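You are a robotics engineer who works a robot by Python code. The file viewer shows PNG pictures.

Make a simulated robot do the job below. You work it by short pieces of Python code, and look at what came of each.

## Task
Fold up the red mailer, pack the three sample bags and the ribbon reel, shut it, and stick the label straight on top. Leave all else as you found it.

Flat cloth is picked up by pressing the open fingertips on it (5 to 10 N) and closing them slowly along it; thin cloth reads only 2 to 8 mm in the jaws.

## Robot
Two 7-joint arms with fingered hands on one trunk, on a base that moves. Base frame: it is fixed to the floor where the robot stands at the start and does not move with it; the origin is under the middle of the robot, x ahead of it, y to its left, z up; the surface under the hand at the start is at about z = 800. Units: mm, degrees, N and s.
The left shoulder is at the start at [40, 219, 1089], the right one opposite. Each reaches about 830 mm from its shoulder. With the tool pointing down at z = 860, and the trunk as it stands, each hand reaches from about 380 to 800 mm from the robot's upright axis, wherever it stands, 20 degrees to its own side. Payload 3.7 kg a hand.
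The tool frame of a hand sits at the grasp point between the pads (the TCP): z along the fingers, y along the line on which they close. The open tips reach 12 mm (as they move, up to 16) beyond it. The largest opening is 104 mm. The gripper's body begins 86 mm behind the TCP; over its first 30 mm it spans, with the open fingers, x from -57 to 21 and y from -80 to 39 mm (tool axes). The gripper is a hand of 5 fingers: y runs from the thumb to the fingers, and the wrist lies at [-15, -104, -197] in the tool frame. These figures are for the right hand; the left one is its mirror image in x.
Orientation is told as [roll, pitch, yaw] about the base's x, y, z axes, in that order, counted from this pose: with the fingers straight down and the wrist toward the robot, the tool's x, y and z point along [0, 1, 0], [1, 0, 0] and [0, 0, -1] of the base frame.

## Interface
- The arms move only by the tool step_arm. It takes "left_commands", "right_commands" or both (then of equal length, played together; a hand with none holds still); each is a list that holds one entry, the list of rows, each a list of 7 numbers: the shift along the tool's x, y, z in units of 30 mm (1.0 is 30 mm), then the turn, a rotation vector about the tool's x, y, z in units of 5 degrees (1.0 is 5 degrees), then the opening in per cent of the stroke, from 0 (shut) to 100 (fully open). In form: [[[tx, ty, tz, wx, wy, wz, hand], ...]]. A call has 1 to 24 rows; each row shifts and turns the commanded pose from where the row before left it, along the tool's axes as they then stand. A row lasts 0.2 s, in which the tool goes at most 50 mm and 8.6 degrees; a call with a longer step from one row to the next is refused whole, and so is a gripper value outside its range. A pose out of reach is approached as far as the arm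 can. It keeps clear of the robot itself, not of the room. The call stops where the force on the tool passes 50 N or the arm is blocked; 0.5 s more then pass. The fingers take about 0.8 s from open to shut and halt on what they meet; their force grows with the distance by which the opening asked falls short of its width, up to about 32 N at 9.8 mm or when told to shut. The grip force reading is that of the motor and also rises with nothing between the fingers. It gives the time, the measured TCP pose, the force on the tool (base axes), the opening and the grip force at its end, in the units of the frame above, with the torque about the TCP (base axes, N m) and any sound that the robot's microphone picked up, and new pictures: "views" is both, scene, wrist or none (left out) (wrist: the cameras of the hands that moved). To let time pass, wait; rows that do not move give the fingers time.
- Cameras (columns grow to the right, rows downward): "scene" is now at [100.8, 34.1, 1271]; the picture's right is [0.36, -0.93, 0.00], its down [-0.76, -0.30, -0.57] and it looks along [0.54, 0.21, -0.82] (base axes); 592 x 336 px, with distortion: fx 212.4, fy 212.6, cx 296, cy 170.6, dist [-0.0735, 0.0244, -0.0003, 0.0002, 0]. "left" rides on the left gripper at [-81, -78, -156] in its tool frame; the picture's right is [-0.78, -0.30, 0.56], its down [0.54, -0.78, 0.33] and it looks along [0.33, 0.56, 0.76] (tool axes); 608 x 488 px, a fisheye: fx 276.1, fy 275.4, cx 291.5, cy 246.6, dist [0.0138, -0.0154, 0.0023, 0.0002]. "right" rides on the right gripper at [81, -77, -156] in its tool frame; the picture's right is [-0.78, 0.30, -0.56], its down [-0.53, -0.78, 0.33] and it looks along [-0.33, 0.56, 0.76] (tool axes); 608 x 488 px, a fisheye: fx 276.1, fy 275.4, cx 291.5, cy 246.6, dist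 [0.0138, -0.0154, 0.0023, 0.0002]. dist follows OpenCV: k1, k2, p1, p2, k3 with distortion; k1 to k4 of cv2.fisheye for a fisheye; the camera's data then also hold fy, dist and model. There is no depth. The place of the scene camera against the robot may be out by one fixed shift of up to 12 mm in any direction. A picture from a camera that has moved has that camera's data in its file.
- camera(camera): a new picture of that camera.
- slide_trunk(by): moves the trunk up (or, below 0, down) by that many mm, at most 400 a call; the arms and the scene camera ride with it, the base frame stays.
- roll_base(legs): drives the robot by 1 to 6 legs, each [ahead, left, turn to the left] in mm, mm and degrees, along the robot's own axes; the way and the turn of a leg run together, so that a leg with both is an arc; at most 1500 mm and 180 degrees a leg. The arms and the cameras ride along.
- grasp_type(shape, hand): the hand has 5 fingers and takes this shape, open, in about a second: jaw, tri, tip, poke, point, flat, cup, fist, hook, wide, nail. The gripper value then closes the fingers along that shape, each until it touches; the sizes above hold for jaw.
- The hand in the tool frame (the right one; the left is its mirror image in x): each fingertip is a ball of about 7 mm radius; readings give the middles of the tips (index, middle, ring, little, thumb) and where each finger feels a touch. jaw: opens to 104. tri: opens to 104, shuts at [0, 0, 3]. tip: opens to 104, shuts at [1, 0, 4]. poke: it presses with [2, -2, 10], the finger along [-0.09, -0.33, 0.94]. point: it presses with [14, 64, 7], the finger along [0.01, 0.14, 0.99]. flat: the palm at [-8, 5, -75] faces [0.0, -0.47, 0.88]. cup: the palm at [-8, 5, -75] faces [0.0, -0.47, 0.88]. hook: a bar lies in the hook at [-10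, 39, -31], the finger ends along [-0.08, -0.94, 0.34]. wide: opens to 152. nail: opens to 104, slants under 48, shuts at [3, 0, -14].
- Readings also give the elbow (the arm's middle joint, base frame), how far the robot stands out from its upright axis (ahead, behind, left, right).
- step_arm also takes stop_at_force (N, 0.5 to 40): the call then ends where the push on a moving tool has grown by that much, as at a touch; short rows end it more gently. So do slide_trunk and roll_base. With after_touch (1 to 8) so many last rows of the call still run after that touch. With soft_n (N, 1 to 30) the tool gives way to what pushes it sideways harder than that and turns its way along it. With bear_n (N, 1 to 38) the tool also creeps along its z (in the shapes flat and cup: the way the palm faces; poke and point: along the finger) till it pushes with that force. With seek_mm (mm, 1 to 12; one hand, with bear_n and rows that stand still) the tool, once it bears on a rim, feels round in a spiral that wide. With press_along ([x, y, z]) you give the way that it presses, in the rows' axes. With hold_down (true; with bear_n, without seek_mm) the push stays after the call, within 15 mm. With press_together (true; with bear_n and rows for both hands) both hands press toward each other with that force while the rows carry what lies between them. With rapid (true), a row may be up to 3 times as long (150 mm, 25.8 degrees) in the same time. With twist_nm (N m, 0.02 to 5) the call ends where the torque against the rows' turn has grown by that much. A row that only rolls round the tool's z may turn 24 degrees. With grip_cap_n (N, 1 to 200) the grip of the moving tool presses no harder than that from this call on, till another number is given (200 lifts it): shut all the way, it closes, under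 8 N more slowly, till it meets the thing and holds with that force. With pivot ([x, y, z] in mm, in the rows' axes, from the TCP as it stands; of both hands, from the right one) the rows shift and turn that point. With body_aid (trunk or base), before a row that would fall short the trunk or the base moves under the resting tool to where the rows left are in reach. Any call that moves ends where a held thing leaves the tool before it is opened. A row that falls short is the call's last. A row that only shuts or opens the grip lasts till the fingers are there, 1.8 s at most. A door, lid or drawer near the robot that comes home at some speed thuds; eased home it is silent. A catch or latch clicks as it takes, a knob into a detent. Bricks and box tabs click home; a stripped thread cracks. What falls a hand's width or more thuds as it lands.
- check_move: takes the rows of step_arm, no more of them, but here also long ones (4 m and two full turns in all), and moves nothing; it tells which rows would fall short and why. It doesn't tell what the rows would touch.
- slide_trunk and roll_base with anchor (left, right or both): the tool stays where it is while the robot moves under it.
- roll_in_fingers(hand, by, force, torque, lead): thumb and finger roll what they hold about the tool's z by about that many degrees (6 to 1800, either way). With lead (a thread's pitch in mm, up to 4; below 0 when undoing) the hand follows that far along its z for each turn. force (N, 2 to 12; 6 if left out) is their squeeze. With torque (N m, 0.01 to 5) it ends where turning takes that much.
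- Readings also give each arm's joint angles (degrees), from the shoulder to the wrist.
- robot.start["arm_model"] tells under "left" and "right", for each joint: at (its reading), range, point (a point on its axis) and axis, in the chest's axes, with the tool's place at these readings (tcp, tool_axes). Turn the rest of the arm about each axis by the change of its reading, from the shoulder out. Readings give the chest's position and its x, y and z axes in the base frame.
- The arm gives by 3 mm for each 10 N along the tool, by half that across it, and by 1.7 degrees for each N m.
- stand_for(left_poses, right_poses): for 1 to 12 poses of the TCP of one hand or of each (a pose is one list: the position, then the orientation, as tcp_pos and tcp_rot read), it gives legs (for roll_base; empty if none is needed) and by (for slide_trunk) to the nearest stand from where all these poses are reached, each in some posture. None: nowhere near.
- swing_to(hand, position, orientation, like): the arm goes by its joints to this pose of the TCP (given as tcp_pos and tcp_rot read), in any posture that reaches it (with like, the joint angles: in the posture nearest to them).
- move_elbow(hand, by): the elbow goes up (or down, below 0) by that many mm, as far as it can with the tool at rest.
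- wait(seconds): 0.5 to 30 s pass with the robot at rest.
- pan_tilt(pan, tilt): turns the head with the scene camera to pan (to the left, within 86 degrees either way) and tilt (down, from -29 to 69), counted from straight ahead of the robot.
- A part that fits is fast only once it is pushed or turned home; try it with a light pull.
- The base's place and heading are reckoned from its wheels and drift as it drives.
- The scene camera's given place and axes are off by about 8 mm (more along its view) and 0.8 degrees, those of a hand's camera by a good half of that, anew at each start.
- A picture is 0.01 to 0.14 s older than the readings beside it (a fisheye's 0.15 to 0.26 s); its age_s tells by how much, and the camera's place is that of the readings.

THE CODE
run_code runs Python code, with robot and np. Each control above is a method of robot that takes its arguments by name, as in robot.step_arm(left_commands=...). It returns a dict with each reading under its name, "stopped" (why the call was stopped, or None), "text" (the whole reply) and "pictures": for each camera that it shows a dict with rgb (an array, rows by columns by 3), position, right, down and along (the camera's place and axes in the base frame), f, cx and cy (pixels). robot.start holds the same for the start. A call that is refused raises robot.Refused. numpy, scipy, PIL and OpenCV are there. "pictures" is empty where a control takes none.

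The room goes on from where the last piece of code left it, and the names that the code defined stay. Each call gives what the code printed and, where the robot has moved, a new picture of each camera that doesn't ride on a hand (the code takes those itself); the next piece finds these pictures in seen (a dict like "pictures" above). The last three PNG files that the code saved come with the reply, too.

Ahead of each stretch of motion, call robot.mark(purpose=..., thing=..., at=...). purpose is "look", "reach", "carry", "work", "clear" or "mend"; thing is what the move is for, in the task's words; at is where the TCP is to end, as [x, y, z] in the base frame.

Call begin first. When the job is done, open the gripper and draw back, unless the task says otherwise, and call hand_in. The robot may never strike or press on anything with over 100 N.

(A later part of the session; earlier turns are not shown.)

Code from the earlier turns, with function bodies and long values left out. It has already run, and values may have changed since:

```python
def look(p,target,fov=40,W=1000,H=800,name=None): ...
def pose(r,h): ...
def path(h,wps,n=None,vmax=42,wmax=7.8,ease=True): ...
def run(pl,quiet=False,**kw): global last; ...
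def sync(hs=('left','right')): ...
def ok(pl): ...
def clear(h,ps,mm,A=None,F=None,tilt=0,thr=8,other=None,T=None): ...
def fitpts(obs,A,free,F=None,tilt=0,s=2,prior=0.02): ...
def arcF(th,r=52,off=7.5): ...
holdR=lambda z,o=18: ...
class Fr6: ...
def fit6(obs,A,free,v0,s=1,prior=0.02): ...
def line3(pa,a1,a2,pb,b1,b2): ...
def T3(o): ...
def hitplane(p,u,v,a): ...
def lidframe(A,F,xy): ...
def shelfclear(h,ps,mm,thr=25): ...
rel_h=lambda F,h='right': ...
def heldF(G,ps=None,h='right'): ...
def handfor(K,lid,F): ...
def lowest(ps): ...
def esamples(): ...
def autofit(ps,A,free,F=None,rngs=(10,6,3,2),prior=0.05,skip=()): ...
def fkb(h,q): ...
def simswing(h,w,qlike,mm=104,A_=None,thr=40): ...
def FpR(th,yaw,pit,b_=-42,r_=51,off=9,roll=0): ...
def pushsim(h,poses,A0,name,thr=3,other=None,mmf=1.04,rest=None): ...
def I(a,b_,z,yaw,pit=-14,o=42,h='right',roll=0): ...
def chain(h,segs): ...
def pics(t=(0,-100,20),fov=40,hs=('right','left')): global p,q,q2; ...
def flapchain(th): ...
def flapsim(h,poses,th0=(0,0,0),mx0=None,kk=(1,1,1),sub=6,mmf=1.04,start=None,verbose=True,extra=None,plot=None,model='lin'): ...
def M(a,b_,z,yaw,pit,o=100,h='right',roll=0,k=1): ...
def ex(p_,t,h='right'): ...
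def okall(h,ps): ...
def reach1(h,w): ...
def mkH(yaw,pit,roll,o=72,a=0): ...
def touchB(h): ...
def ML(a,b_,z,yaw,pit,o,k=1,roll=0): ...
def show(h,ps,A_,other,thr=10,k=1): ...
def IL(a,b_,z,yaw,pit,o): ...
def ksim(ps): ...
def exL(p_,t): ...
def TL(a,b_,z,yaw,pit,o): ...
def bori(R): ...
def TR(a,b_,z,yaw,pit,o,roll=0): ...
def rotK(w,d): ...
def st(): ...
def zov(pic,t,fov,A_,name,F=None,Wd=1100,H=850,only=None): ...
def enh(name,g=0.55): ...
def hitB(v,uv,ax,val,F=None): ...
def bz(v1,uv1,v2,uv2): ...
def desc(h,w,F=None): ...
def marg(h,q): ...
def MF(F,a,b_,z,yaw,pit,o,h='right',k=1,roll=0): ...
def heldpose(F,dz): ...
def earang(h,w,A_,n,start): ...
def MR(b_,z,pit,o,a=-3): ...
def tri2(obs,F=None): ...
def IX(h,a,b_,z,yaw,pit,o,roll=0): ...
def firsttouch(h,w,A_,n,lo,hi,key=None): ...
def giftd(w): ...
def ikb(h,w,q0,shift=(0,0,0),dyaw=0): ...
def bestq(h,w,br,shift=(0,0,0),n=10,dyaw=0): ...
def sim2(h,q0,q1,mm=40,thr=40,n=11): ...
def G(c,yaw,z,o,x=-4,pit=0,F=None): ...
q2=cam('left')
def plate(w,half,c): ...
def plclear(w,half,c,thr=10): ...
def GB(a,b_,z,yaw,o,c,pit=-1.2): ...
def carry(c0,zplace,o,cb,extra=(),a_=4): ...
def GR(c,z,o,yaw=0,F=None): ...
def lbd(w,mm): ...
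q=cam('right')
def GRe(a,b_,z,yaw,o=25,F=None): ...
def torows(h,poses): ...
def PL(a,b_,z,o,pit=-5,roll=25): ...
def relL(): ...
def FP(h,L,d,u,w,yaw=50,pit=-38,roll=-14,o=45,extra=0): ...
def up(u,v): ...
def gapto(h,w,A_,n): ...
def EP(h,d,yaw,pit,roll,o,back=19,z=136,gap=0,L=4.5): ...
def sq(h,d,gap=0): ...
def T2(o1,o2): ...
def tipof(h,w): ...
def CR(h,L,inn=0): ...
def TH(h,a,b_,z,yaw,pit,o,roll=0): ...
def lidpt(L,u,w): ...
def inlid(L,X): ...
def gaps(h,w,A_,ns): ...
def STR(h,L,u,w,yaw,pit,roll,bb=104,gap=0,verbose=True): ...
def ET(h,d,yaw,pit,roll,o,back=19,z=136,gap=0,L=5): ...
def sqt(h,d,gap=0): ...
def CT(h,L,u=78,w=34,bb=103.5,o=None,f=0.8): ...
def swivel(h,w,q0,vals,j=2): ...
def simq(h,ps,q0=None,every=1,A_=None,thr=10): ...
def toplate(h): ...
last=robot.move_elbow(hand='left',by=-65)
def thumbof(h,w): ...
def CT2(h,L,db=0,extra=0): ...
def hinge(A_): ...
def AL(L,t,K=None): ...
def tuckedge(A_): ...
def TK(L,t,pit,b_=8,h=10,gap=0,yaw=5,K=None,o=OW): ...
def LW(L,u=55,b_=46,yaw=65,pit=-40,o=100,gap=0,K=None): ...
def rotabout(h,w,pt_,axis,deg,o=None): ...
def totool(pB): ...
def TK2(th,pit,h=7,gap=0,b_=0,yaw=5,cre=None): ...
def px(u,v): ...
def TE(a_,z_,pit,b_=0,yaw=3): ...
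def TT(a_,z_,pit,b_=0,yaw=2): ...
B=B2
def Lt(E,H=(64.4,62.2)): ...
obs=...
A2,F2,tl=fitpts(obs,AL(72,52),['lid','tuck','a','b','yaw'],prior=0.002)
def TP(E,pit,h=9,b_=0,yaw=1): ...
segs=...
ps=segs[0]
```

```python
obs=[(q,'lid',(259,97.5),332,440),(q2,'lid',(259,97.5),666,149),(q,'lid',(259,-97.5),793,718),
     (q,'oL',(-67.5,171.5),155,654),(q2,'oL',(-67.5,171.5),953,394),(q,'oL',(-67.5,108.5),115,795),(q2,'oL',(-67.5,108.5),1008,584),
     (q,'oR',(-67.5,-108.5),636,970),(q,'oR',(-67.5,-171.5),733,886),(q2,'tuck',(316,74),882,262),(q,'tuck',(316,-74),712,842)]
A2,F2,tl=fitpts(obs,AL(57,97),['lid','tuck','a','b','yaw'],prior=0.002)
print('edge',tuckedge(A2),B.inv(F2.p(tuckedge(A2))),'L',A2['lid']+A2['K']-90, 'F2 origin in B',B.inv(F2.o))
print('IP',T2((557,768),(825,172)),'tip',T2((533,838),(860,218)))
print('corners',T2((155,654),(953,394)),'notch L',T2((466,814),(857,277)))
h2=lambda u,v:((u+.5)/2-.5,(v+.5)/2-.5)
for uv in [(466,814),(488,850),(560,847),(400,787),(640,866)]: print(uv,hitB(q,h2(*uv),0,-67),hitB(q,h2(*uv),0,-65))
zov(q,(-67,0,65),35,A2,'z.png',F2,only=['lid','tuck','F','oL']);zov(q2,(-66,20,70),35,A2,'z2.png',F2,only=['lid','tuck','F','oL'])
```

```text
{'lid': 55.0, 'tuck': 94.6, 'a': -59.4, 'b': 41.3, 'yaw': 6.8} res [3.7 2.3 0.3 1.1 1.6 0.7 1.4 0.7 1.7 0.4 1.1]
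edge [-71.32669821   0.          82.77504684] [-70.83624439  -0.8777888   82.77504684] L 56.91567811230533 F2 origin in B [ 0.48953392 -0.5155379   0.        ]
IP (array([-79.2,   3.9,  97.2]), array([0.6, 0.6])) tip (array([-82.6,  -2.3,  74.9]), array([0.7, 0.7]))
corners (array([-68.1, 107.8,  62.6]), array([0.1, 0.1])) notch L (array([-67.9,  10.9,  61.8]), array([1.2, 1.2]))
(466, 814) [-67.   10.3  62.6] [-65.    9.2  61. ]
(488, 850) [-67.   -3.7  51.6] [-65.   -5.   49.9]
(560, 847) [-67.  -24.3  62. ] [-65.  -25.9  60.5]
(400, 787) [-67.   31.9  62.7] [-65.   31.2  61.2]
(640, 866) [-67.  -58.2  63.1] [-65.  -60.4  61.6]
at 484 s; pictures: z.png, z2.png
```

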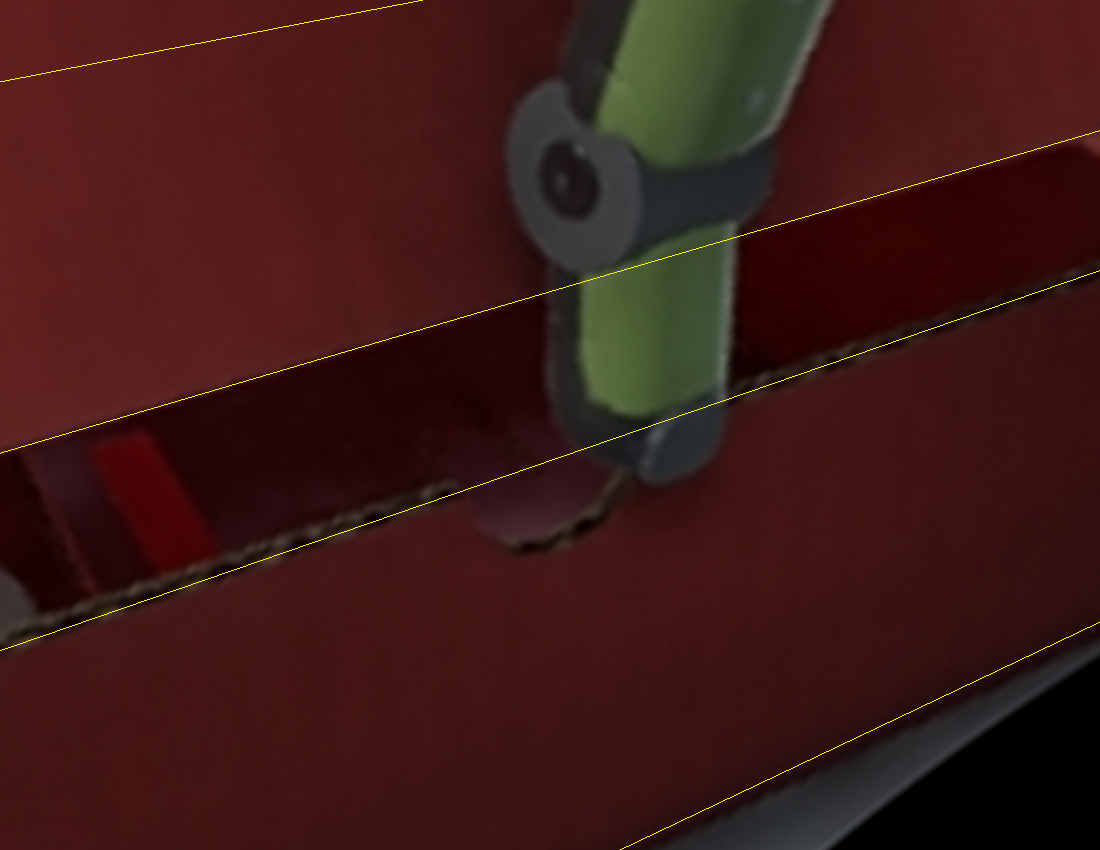

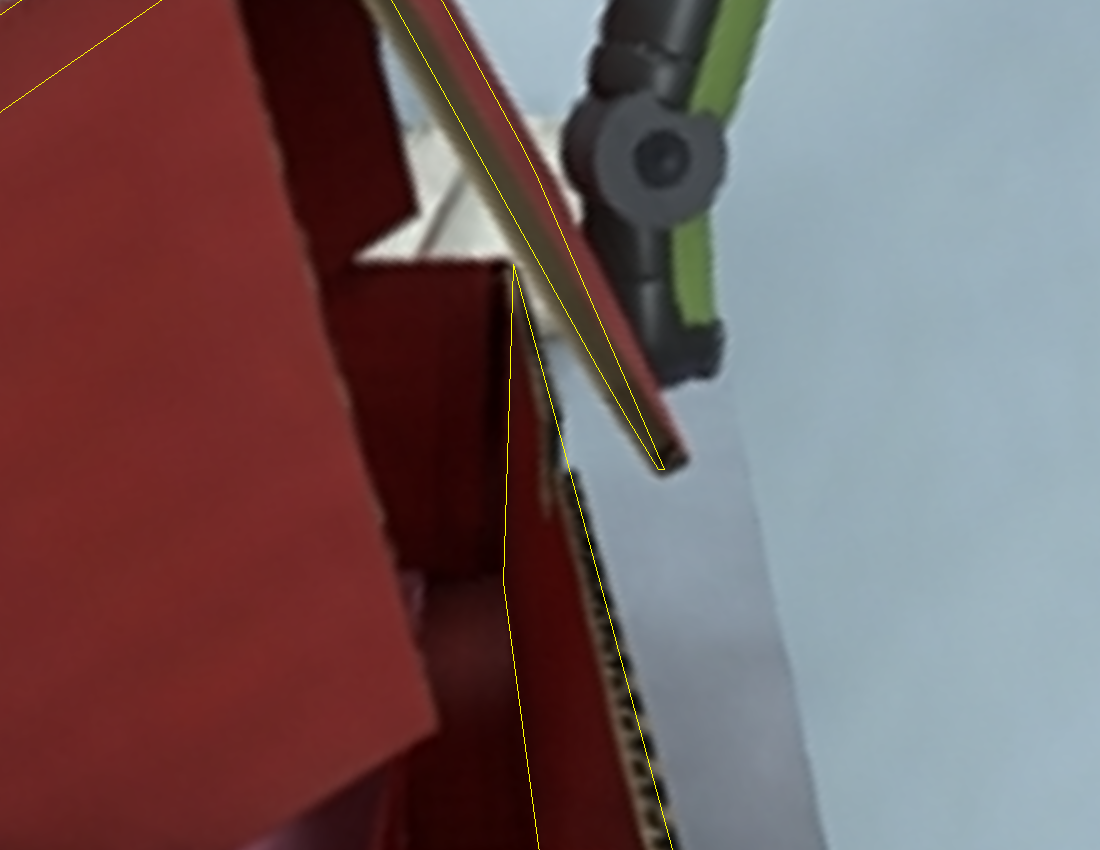

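```python
def TR(E,pit,off=(6.3,-0.8),h=8.7,b_=0,yaw=1):
    L,t=Lt(E);lean=180-L-t;nu=pit+58;rel=nu-(lean-6.4);n=np.radians(nu);l=np.radians(lean)
    E=np.array(E,float)
    if rel<=0: c=E-h*np.array([np.sin(n),np.cos(n)])-8*np.array([np.cos(n),-np.sin(n)])
    else:
        d=22-h+8.5*np.radians(rel);J=E+d*np.array([np.sin(l),np.cos(l)])+9.5*np.array([-np.cos(l),np.sin(l)]);c=J-22*np.array([np.sin(n),np.cos(n)])
    print(E,pit,'L,t',round(L,1),round(t,1),'rel',round(rel,1),'tip',np.round(c,1))
    return TT(c[0]+off[0],c[1]+off[1],pit,b_,yaw)
TR((-70.8,82.8),-55)
wps=[TR((-64.5,81),-50,(5.8,-.8)),TR((-62.5,77),-42),TR((-62.5,70),-35)]
wf=TR((-62.5,55),-32)
ps=path('right',wps,vmax=6,wmax=2.5);print(len(ps));simq('right',ps+[wf],every=3)
for w in wps+[wf]: print(clear('right',w,152,thr=30,other=('left',pose(last,'left'),104)))
print(okall('right',ps+[wf]))
```

```text
[-70.8  82.8] -55 L,t 56.8 95.1 rel -18.7 tip [-79.2  74.5]
[-64.5  81. ] -50 L,t 56.4 101.9 rel -7.3 tip [-73.6  73.5]
[-62.5  77. ] -42 L,t 57.8 104.5 rel 4.7 tip [-73.3  72.1]
[-62.5  70. ] -35 L,t 60.8 105.1 rel 15.4 tip [-76.5  67.2]
[-62.5  55. ] -32 L,t 67.6 105.2 rel 25.2 tip [-79.4  53.3]
12
  idx [ 26.   8. 208.] mid [ 25.  -9. 205.] thb [-72.   2.  73.] ori [  0. -54.   1.] o 146 | [ 44.  15. -88.  98. -48. -75.  95.] | 
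  idx [ 43.   8. 197.] mid [ 42.  -9. 195.] thb [-66.   2.  72.] ori [ -0. -49.   1.] o 146 | [ 46.  15. -86.  97. -40. -73.  92.] | 
  idx [ 56.   8. 185.] mid [ 55.  -8. 183.] thb [-66.   2.  71.] ori [ -0. -43.   1.] o 146 | [ 47.  14. -85.  97. -32. -72.  88.] | 
  idx [ 64.   8. 169.] mid [ 63.  -8. 167.] thb [-68.   2.  68.] ori [ -0. -38.   1.] o 146 | [ 48.  14. -83.  96. -25. -72.  85.] | 
  idx [ 69.   9. 139.] mid [ 68.  -8. 138.] thb [-72.   2.  52.] ori [ -0. -32.   1.] o 146 | [ 48.  13. -83.  94. -19. -71.  83.] | 




True
at 486 s; pictures: scene
```

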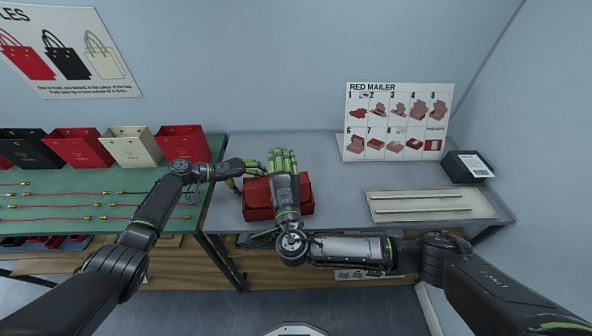

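```python
robot.mark(purpose='work',thing="tuck flap of the red mailer",at=[float(v) for v in ps[-1][0]])
run({'right':ps},stop_at_force=8);st();pics((-60,0,70),40)
look(q2,B.p((-66,20,70)),40,1100,850,'z.png');None
```

```text
right W [-54.1  42.9 103.2] err [-0.3 -1.   1.2] 0.1 F [-3.4 -1.2  1.2] open 152.1 grip 0.1
time: 488.9 | left_still pressing with: 16 | left_touch: [[-8.3, 58.7, 4.1], -, -, -, -] | right_touch: [-, -, -, -, [-0.5, -59.6, -21.3]] | right joints allow a turn about the tool's z of: [70.0, -100.0]
left [[65.4, 31.9, 70.1], [81.9, 34.8, 66.7], [98.4, 39.4, 69.8], [108.4, 56.4, 84.9], [47.9, 131.6, 7.7]] [[62.9, 30.7, 66.7], None, None, None, None] F [ 4.1  0.7 16.5] T [-0.88  0.03  0.24]
right [[65.3, 7.8, 162.5], [66.9, -9.9, 161.2], [64.7, -26.4, 164.9], [49.2, -44.8, 179.0], [-71.5, -0.6, 67.5]] [None, None, None, None, [-55.1, -1.1, 86.6]] F [-3.6 -0.8  1.2] T [-0.01  0.1   0.1 ]
at 490 s; pictures: scene, r.png, l.png, z.png
```

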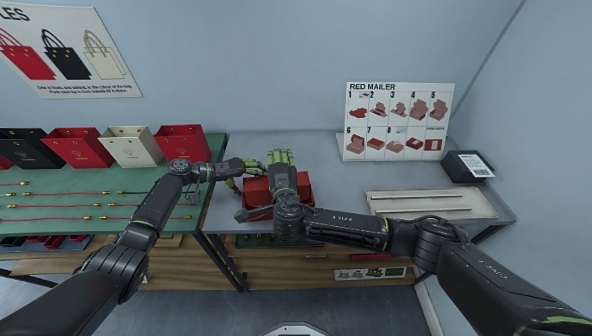

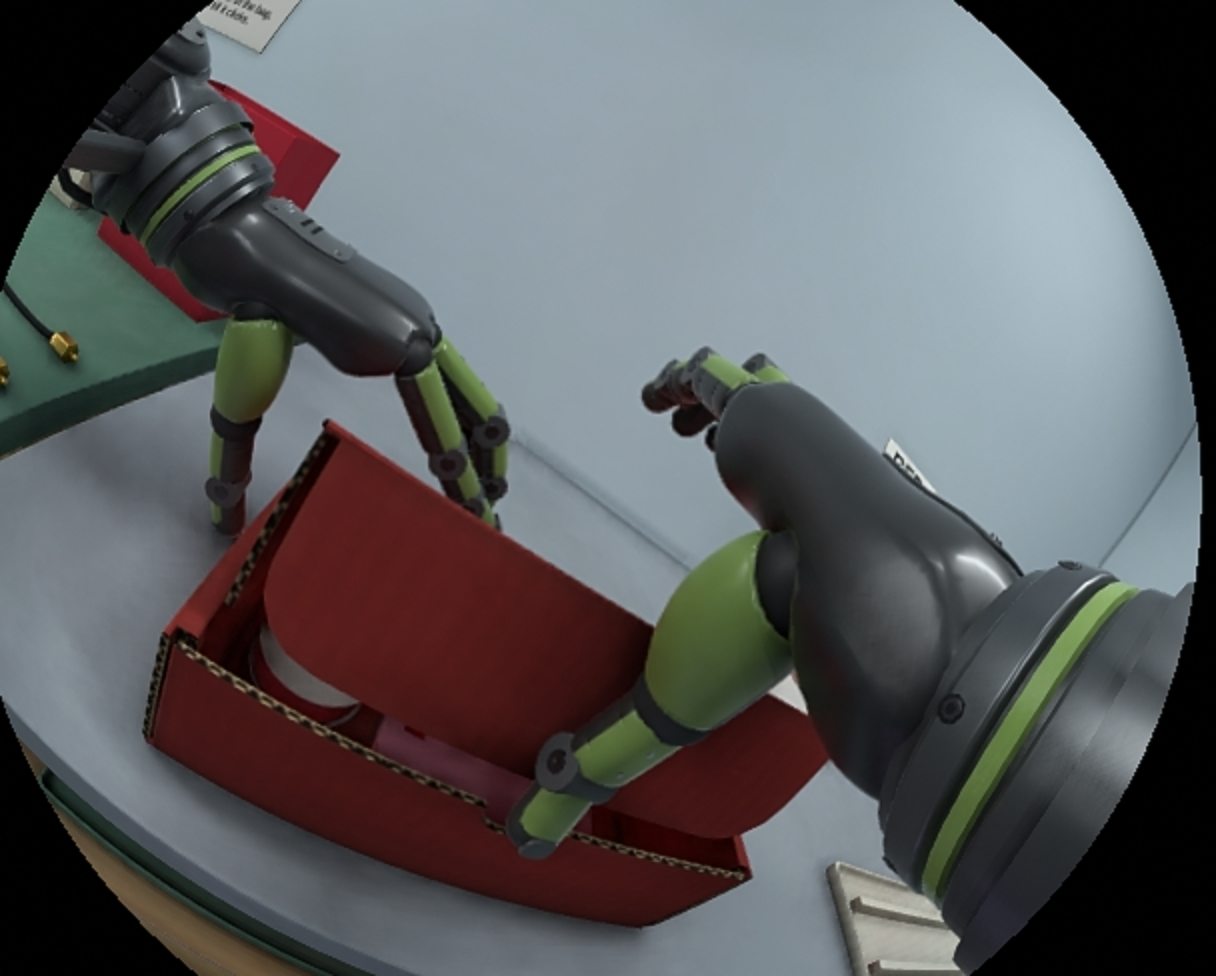

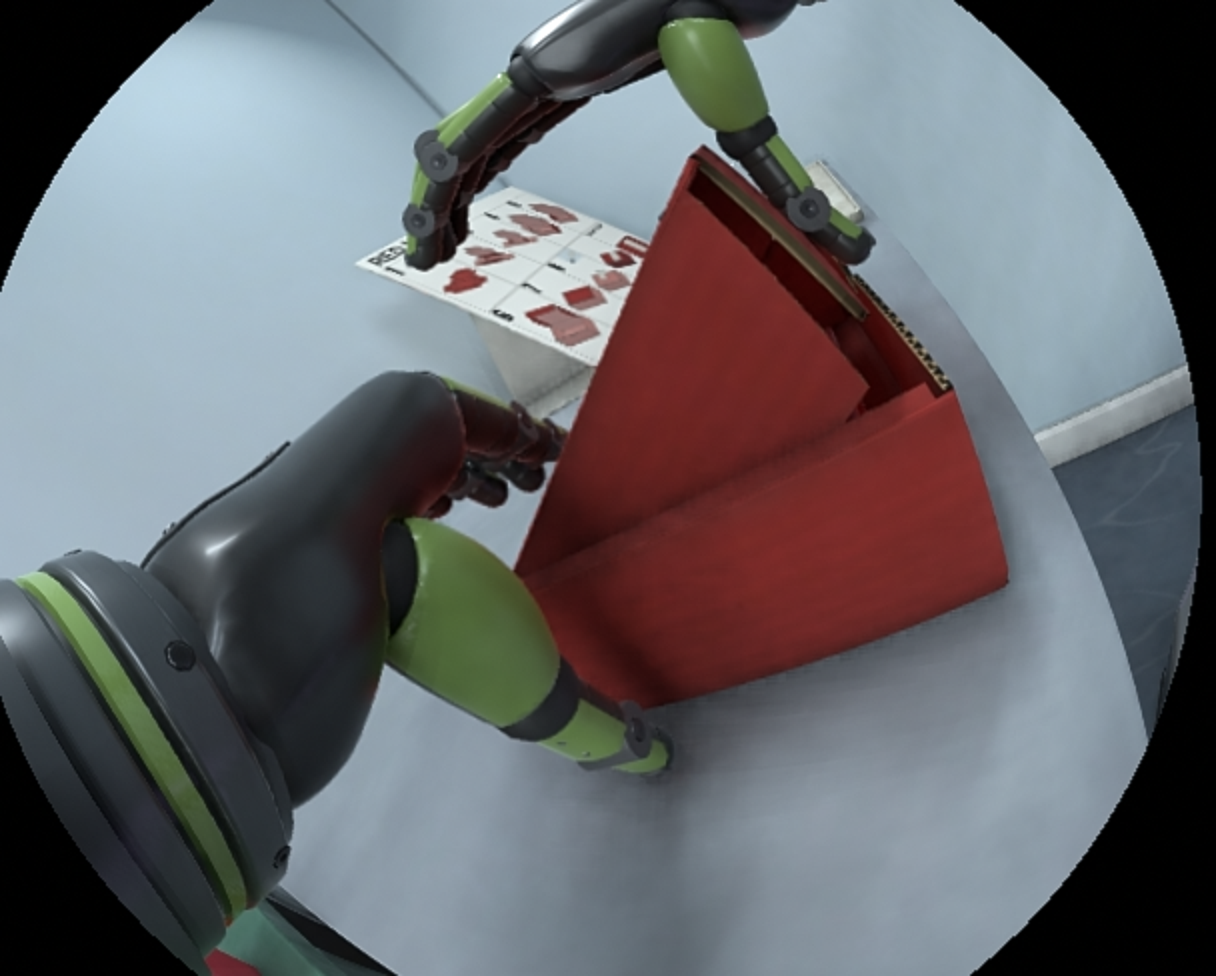

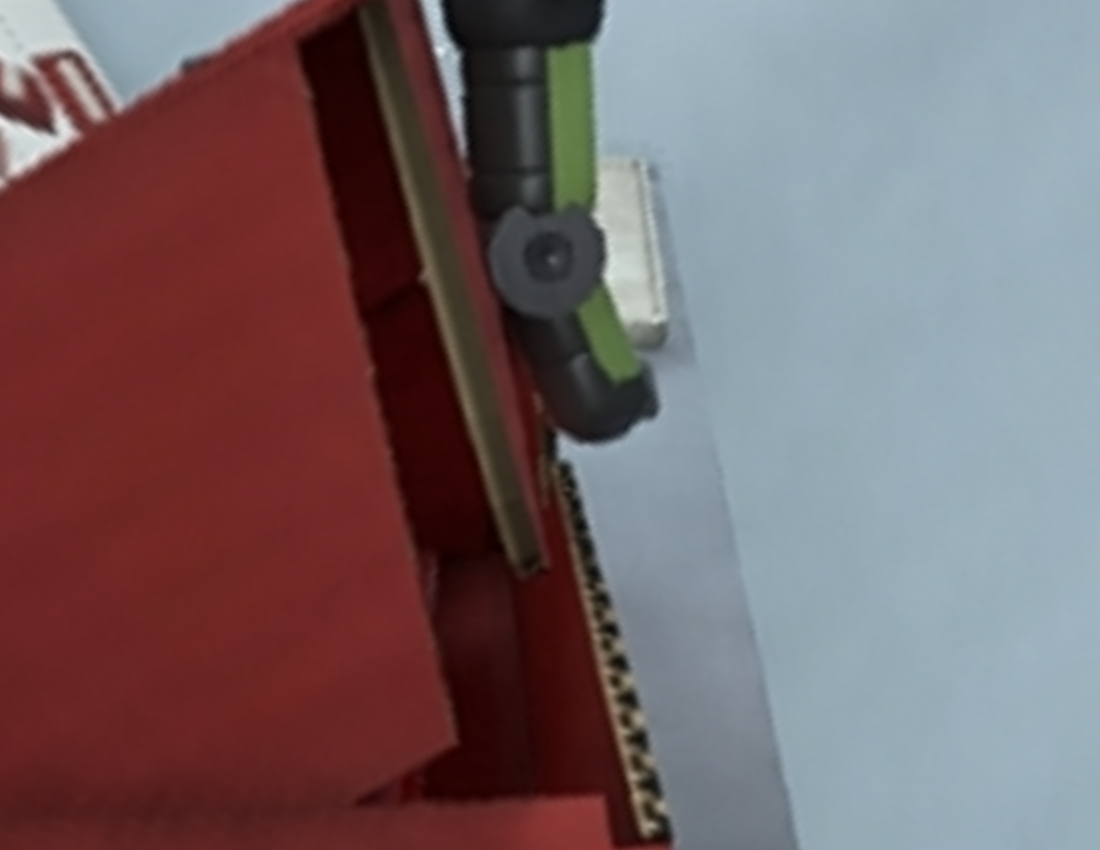

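```python
obs=[(q,'lid',(259,97.5),328,424),(q2,'lid',(259,97.5),698,155),
     (q,'oL',(-67.5,171.5),164,634),(q2,'oL',(-67.5,171.5),953,394),(q,'oL',(-67.5,108.5),143,739),(q2,'oL',(-67.5,108.5),1008,583),
     (q,'oR',(-67.5,-108.5),642,927),(q,'oR',(-67.5,-171.5),752,878),(q2,'tuck',(316,74),864,319),(q,'tuck',(316,-74),712,838)]
A2,F2,tl=fitpts(obs,AL(60,105),['lid','tuck','a','b','yaw'],prior=0.002)
print('edge',tuckedge(A2),B.inv(F2.p(tuckedge(A2))),'L',A2['lid']+A2['K']-90, 'F2 origin in B',B.inv(F2.o))
print('IP',T2((557,763),(808,208)),'tip',T2((533,835),(855,245)))
print('notch L',T2((487,802),(857,277)))
zov(q,(-67,0,65),45,A2,'z.png',F2,only=['lid','tuck','F','oL']);zov(q2,(-66,20,70),40,A2,'z2.png',F2,only=['lid','tuck','F','oL'])
```

```text
{'lid': 57.5, 'tuck': 107.4, 'a': -59.9, 'b': 42.5, 'yaw': 6.9} res [3.5 2.1 2.9 1.4 2.3 0.4 1.1 1.8 1.2 1.9]
edge [-60.12386915   0.          72.53257336] [-59.95045229   0.36014912  72.53257336] L 59.43090488454794 F2 origin in B [0.17254933 0.68313218 0.        ]
IP (array([-66.2,   7.6,  90.4]), array([0.4, 0.4])) tip (array([-75.3,  -1. ,  67.7]), array([0.1, 0.1]))
notch L (array([-67.5,  12.1,  62. ]), array([1.6, 1.6]))
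at 490 s; pictures: z.png, z2.png
```

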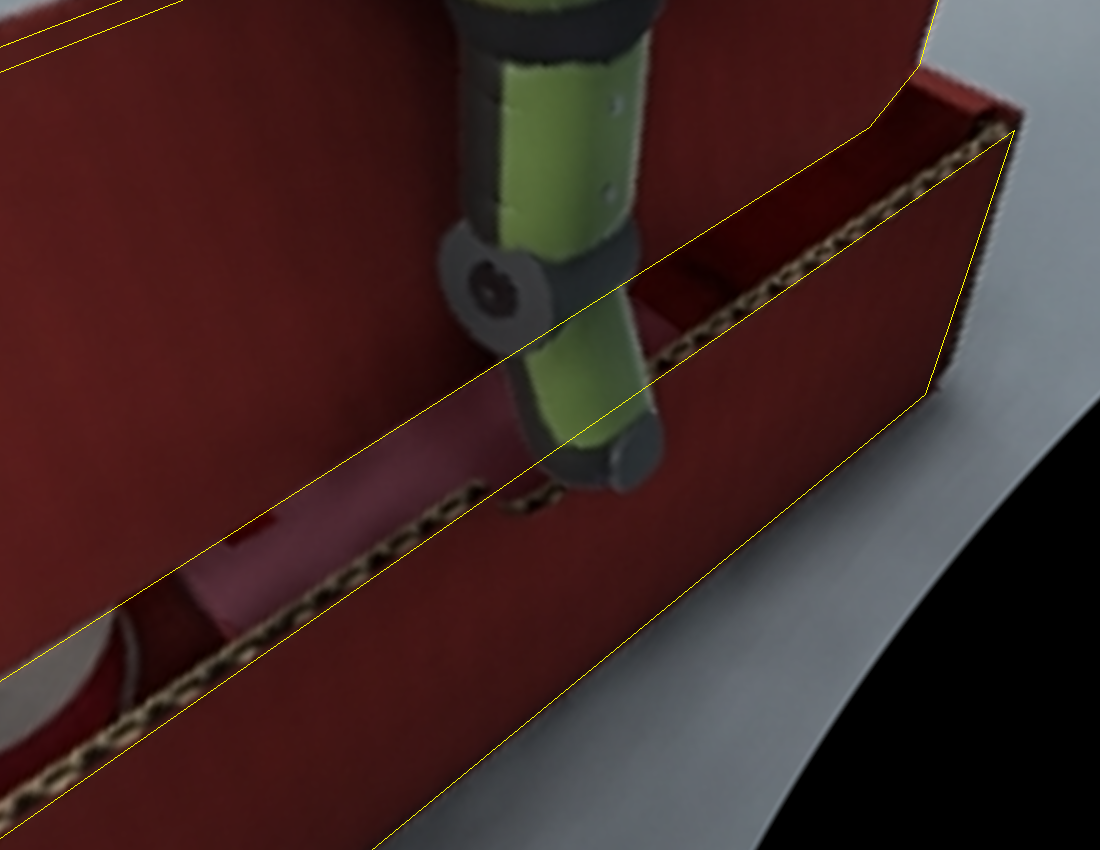

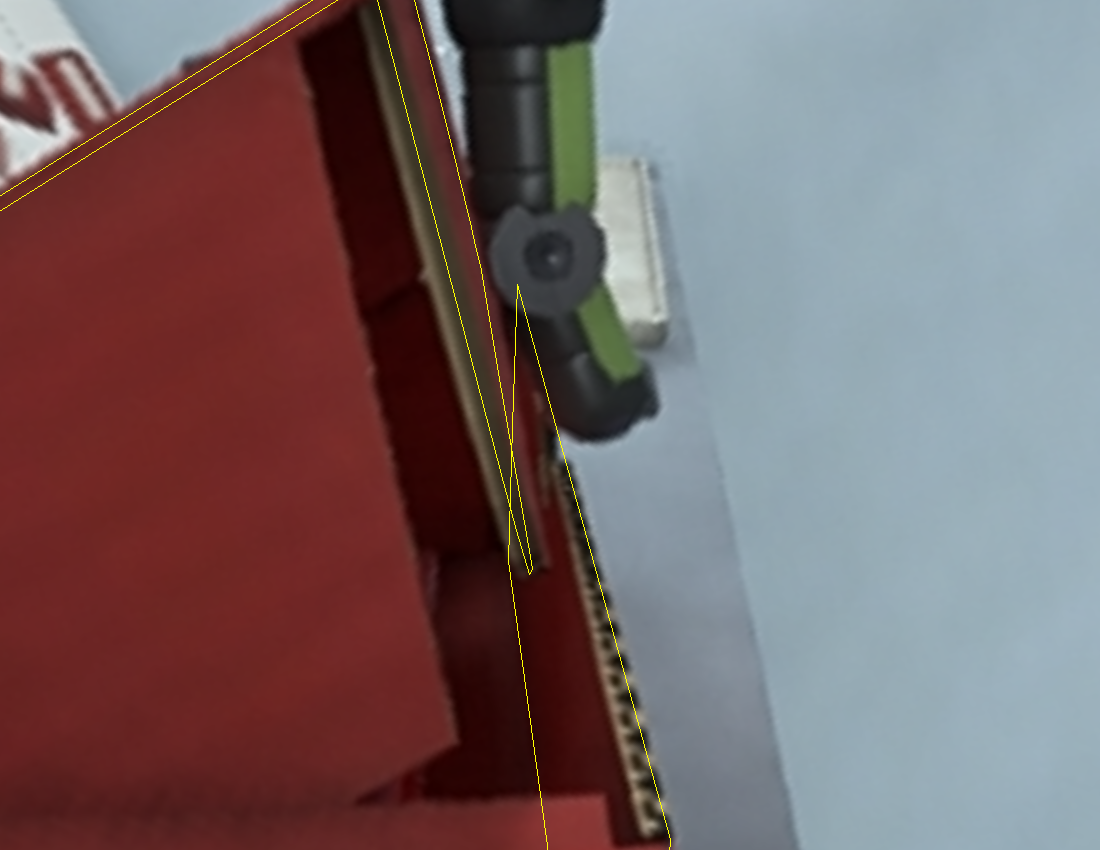

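```python
ps=path('right',[TR((-62,63),-33,(4.5,-2.5)),TR((-63,53),-31,(4.0,-2.5))],vmax=4.5,wmax=2.5)
robot.mark(purpose='work',thing="tuck flap into the red mailer",at=[float(v) for v in ps[-1][0]])
run({'right':ps},stop_at_force=5);st();pics((-60,0,70),40)
look(q2,B.p((-66,20,70)),40,1100,850,'z.png');None
```

```text
[-62.  63.] -33 L,t 63.9 105.9 rel 21.2 tip [-77.7  60.9]
[-63.  53.] -31 L,t 68.5 104.5 rel 26.5 tip [-80.3  51.6]
right W [-59.2  43.2  82.7] err [-1.7 -0.3  3.4] 0.4 F [-2.1 -1.3  1.1] open 151.8 grip 0.0
time: 492.4 | left_still pressing with: 16 | left_touch: [[-8.4, 58.7, 4.7], -, -, -, -] | right_touch: [-, -, -, -, [-1.2, -58.7, -21.2]] | right joints allow a turn about the tool's z of: [70.0, -100.0]
left [[64.9, 31.9, 69.6], [81.4, 34.8, 66.2], [97.9, 39.4, 69.3], [107.9, 56.4, 84.4], [47.4, 131.6, 7.2]] [[62.3, 30.4, 65.7], None, None, None, None] F [ 4.8  0.8 16.3] T [-0.89  0.08  0.19]
right [[64.4, 8.4, 137.5], [65.8, -9.2, 136.1], [63.9, -25.8, 140.0], [49.4, -44.1, 155.1], [-79.1, 0.7, 52.8]] [None, None, None, None, [-60.4, -0.6, 71.0]] F [-2.3 -1.   1.1] T [0.01 0.05 0.02]
at 494 s; pictures: scene, r.png, l.png, z.png
```

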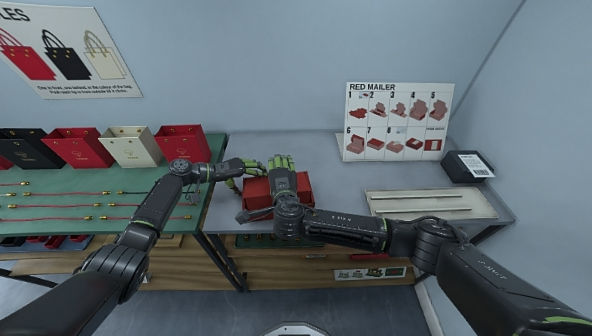

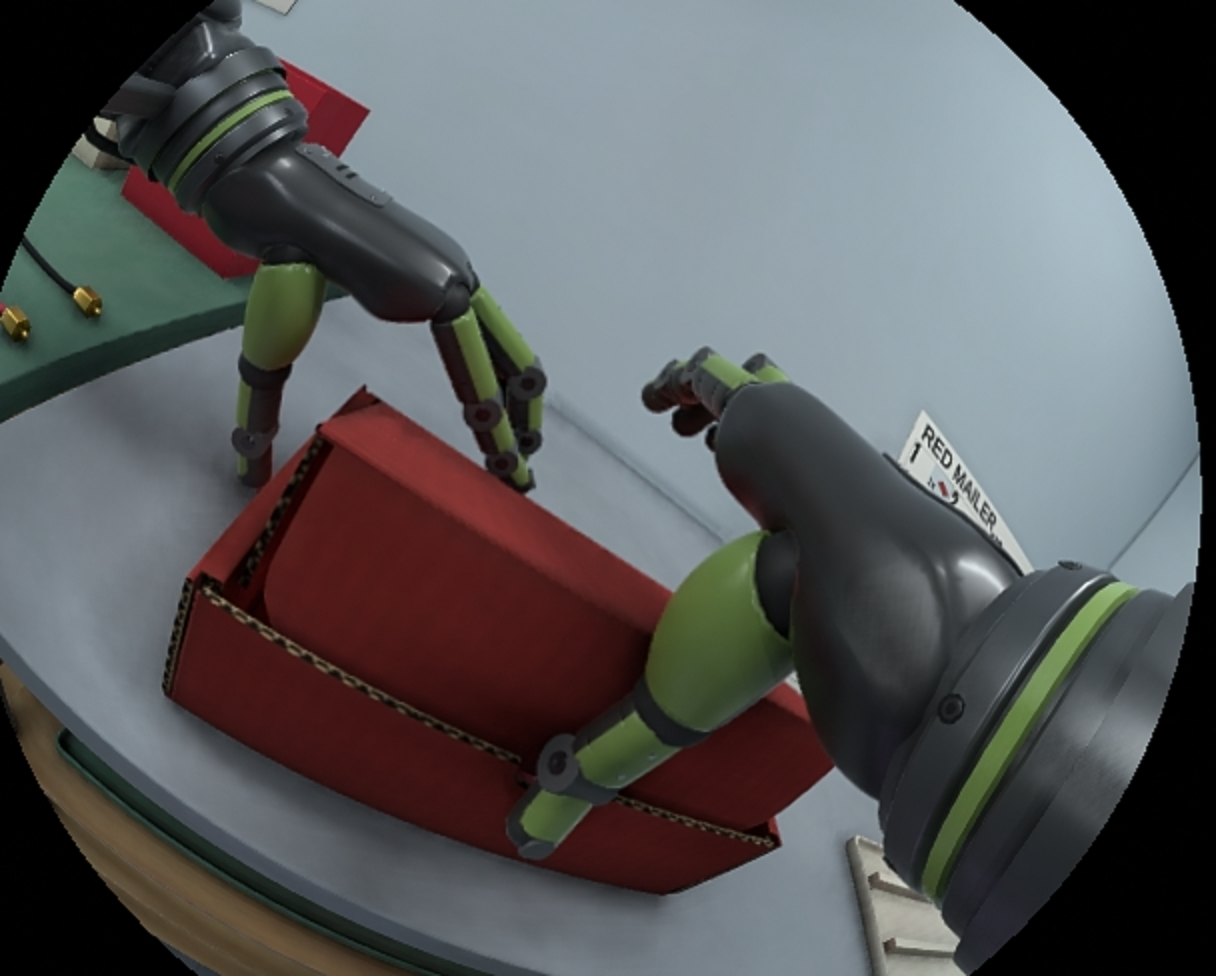

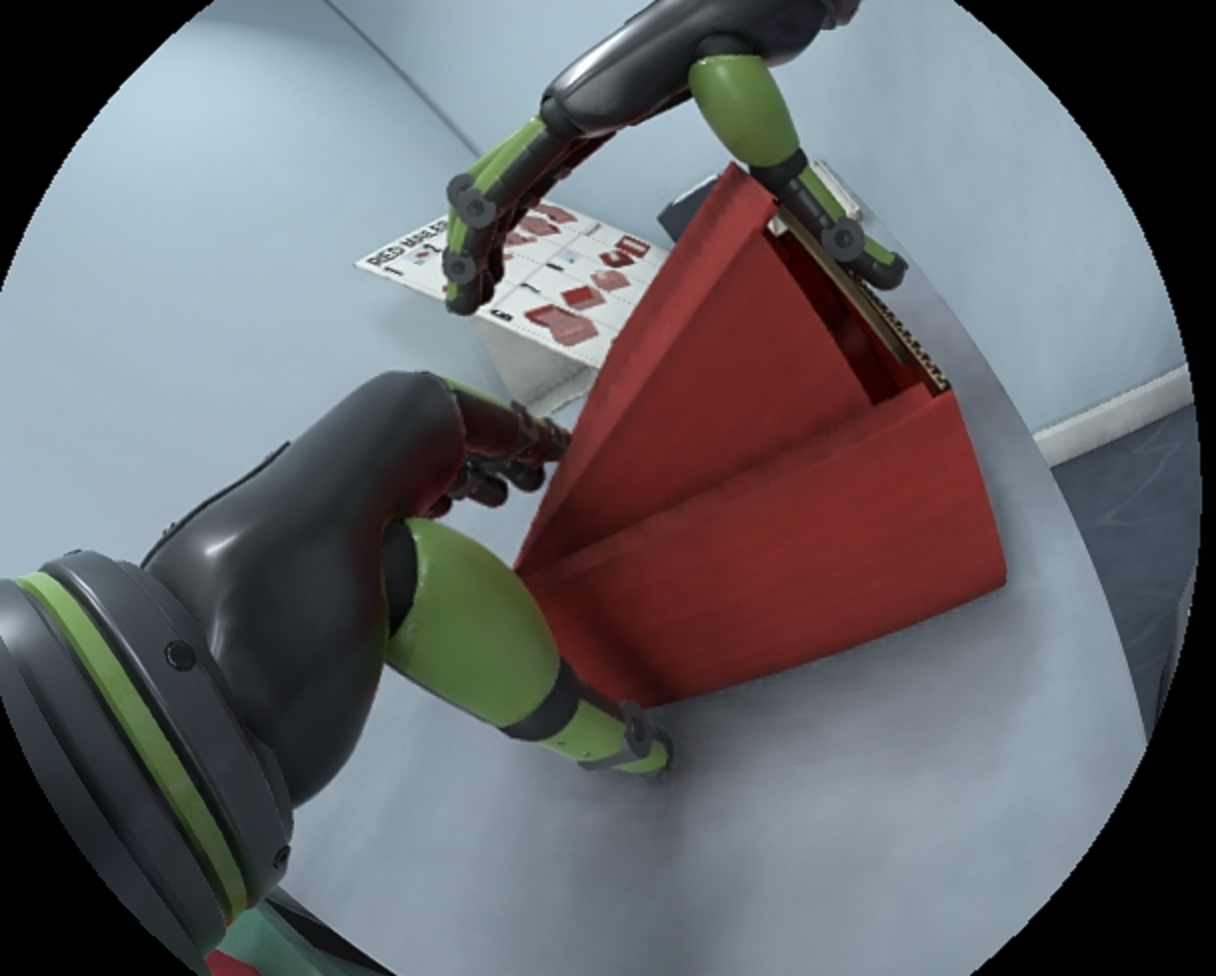

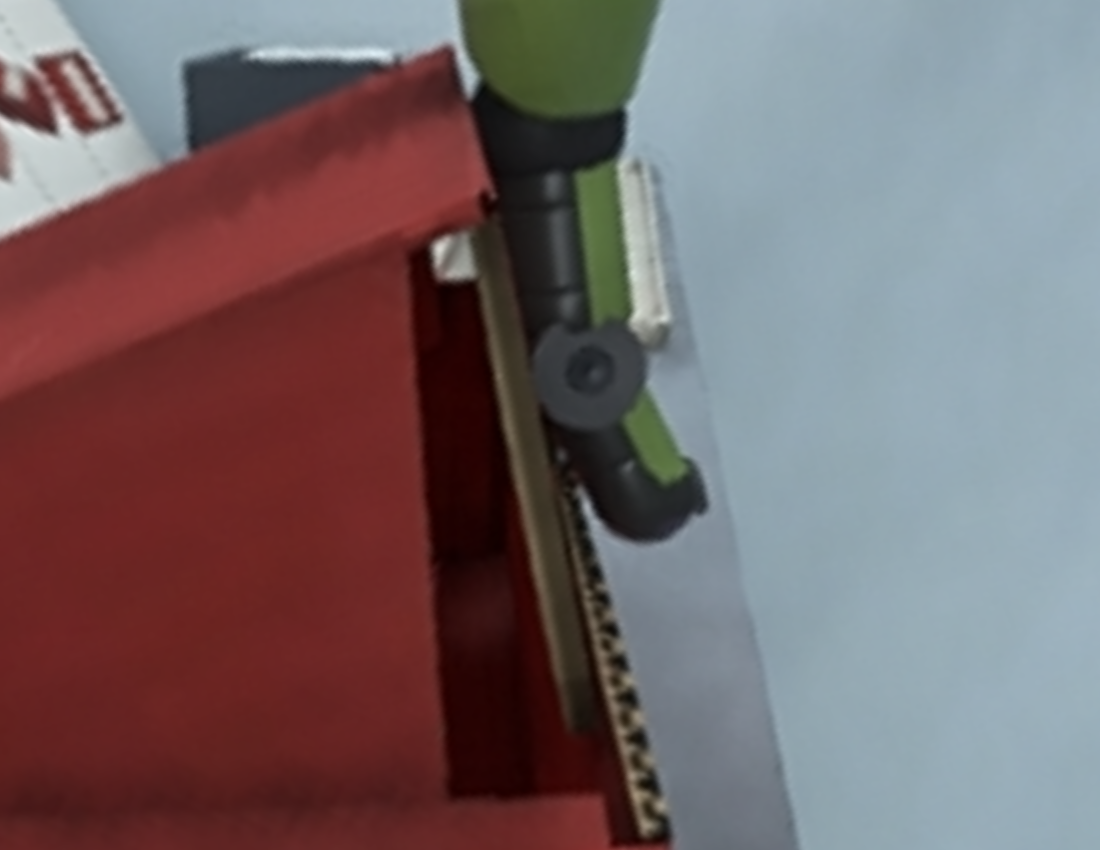

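```python
obs=[(q,'lid',(259,97.5),321,430),(q2,'lid',(259,97.5),774,207),(q2,'lid',(259,-97.5),733,164),
     (q,'oL',(-67.5,171.5),188,577),(q2,'oL',(-67.5,171.5),951,393),(q,'oL',(-67.5,108.5),163,693),(q2,'oL',(-67.5,108.5),1006,583),
     (q,'oR',(-67.5,-108.5),668,895),(q,'oR',(-67.5,-171.5),781,846),(q2,'tuck',(316,74),905,362)]
A2,F2,tl=fitpts(obs,AL(68,104),['lid','tuck','a','b','yaw'],prior=0.002)
print('edge',tuckedge(A2),B.inv(F2.p(tuckedge(A2))),'L',A2['lid']+A2['K']-90, 'F2 origin in B',B.inv(F2.o))
def RL(L,u=112,gap=0,pit=-30,o=75,b_=-14):
    H=hinge(AL(L,0));l=np.radians(L);w=8.2+gap
    return IX('right',H[0]-u*np.sin(l)+w*np.cos(l),b_,H[1]+u*np.cos(l)+w*np.sin(l),1,pit,o)
w1=TT(-92,53,-31,0,1)
segs=chain('right',[([w1,RL(68,95,28,o=100),RL(68,112,6)],dict(vmax=14)),([RL(76),RL(84),RL(94)],dict(vmax=5))])
for s_ in segs: simq('right',s_,every=2,A_=AL(68,104),thr=14);print()
print(okall('right',segs[0]+segs[1]))
```

```text
{'lid': 65.8, 'tuck': 101.4, 'a': -58.9, 'b': 41.8, 'yaw': 6.8} res [5.2 0.8 0.9 3.2 3.7 2.1 1.6 1.8 1.6 0.4]
edge [-66.2241686    0.          55.26361414] [-65.21450431  -0.30247293  55.26361414] L 67.73313573414046 F2 origin in B [ 1.00918877 -0.05151071  0.        ]
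  idx [ 63.   8. 134.] mid [ 61.  -8. 133.] thb [-80.   2.  50.] ori [ -0. -31.   1.] o 146 | [ 48.  14. -83.  95. -18. -71.  83.] | F:thb 3, lid:then 0, tuck:then 0
  idx [ 40.   9. 136.] mid [ 39.  -7. 135.] thb [-95.   3.  57.] ori [ -0. -31.   1.] o 137 | [ 47.  15. -84. 100. -18. -75.  82.] | 
  idx [ 15.  12. 136.] mid [ 15.  -5. 135.] thb [-104.    5.   68.] ori [ -0. -30.   1.] o 119 | [ 46.  15. -84. 104. -18. -79.  81.] | 
  idx [-10.  14. 132.] mid [ -8.  -3. 131.] thb [-112.    6.   74.] ori [ -0. -30.   1.] o 100 | [ 46.  15. -84. 108. -19. -83.  80.] | 
  idx [-34.  14. 117.] mid [-33.  -3. 117.] thb [-114.    7.   72.] ori [  0. -30.   1.] o 75 | [ 44.  16. -85. 110. -20. -84.  81.] | lid:mid 6

  idx [-35.  14. 116.] mid [-34.  -3. 115.] thb [-115.    7.   71.] ori [  0. -30.   1.] o 75 | [ 44.  16. -85. 110. -21. -84.  81.] | lid:mid 5, tuck:idx 14
  idx [-38.  14. 108.] mid [-37.  -3. 107.] thb [-118.    7.   63.] ori [  0. -30.   1.] o 75 | [ 43.  16. -86. 109. -22. -84.  82.] | lid:mid -4, tuck:ring 9
  idx [-41.  14. 100.] mid [-40.  -3. 100.] thb [-121.    7.   55.] ori [ -0. -30.   1.] o 75 | [ 42.  16. -87. 109. -23. -83.  83.] | lid:mid -6, tuck:lit 2
  idx [-44.  14.  93.] mid [-43.  -3.  92.] thb [-124.    7.   48.] ori [  0. -30.   1.] o 75 | [ 42.  16. -87. 108. -24. -83.  83.] | lid:idx -7, tuck:lit -4
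  idx [-46.  14.  85.] mid [-45.  -3.  84.] thb [-126.    7.   40.] ori [  0. -30.   1.] o 75 | [ 41.  16. -88. 107. -25. -82.  84.] | lid:idx -8, tuck:lit -7
  idx [-47.  14.  77.] mid [-46.  -3.  76.] thb [-127.    7.   32.] ori [  0. -30.   1.] o 75 | [ 40.  16. -89. 106. -26. -81.  85.] | lid:idx -9, tuck:idx -9
  idx [-48.  14.  69.] mid [-47.  -3.  68.] thb [-128.    7.   23.] ori [  0. -30.   1.] o 75 | [ 40.  16. -89. 105. -26. -81.  86.] | lid:midP -6, tuck:midP -9
  idx [-48.  14.  63.] mid [-47.  -3.  62.] thb [-128.    7.   17.] ori [  0. -30.   1.] o 75 | [ 40.  16. -89. 104. -27. -80.  87.] | F:ring 13, lid:ringP -2, tuck:midP -9

True
at 496 s; pictures: scene
```

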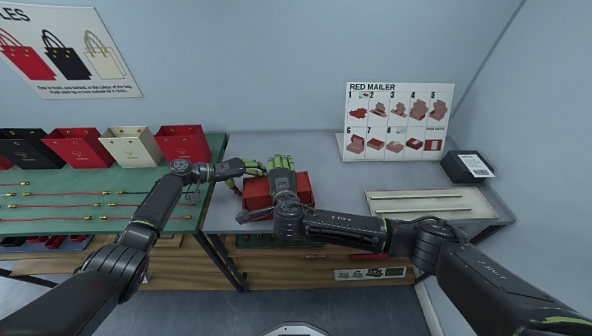

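```python
kw=dict(pit=-25,o=68)
segs=chain('right',[([w1,RL(68,95,26,pit=-28,o=98),RL(68,112,6,**kw)],dict(vmax=16)),([RL(76,**kw),RL(84,**kw),RL(92,**kw)],dict(vmax=5))])
robot.mark(purpose='reach',thing="lid of the red mailer",at=[float(v) for v in segs[0][-1][0]])
run({'right':segs[0]});st();pics((-60,0,70),40)
```

```text
right W [-133.7   40.5  104.3] err [-0.  -0.3  1.6] 0.3 F [-0.2 -0.1 -0.2] open 80.1 grip 3.9
time: 498.0 | left_still pressing with: 16 | left_touch: [[-8.1, 59.6, 5.4], -, -, -, -] | right joints allow a turn about the tool's z of: [60.0, -100.0]
left [[64.8, 31.8, 69.5], [81.3, 34.7, 66.1], [97.8, 39.3, 69.2], [107.8, 56.2, 84.3], [47.5, 131.5, 7.1]] [[62.7, 29.3, 65.5], None, None, None, None] F [ 3.3  1.1 16.2] T [-0.87  0.01  0.18]
right [[-31.1, 13.4, 120.0], [-32.1, -3.4, 119.8], [-33.1, -19.6, 123.0], [-37.4, -34.4, 135.0], [-117.2, 6.9, 80.1]] [] F [-0.2 -0.1 -0.2] T [-0.   -0.01  0.  ]
at 500 s; pictures: scene, z.png, r.png, l.png
```

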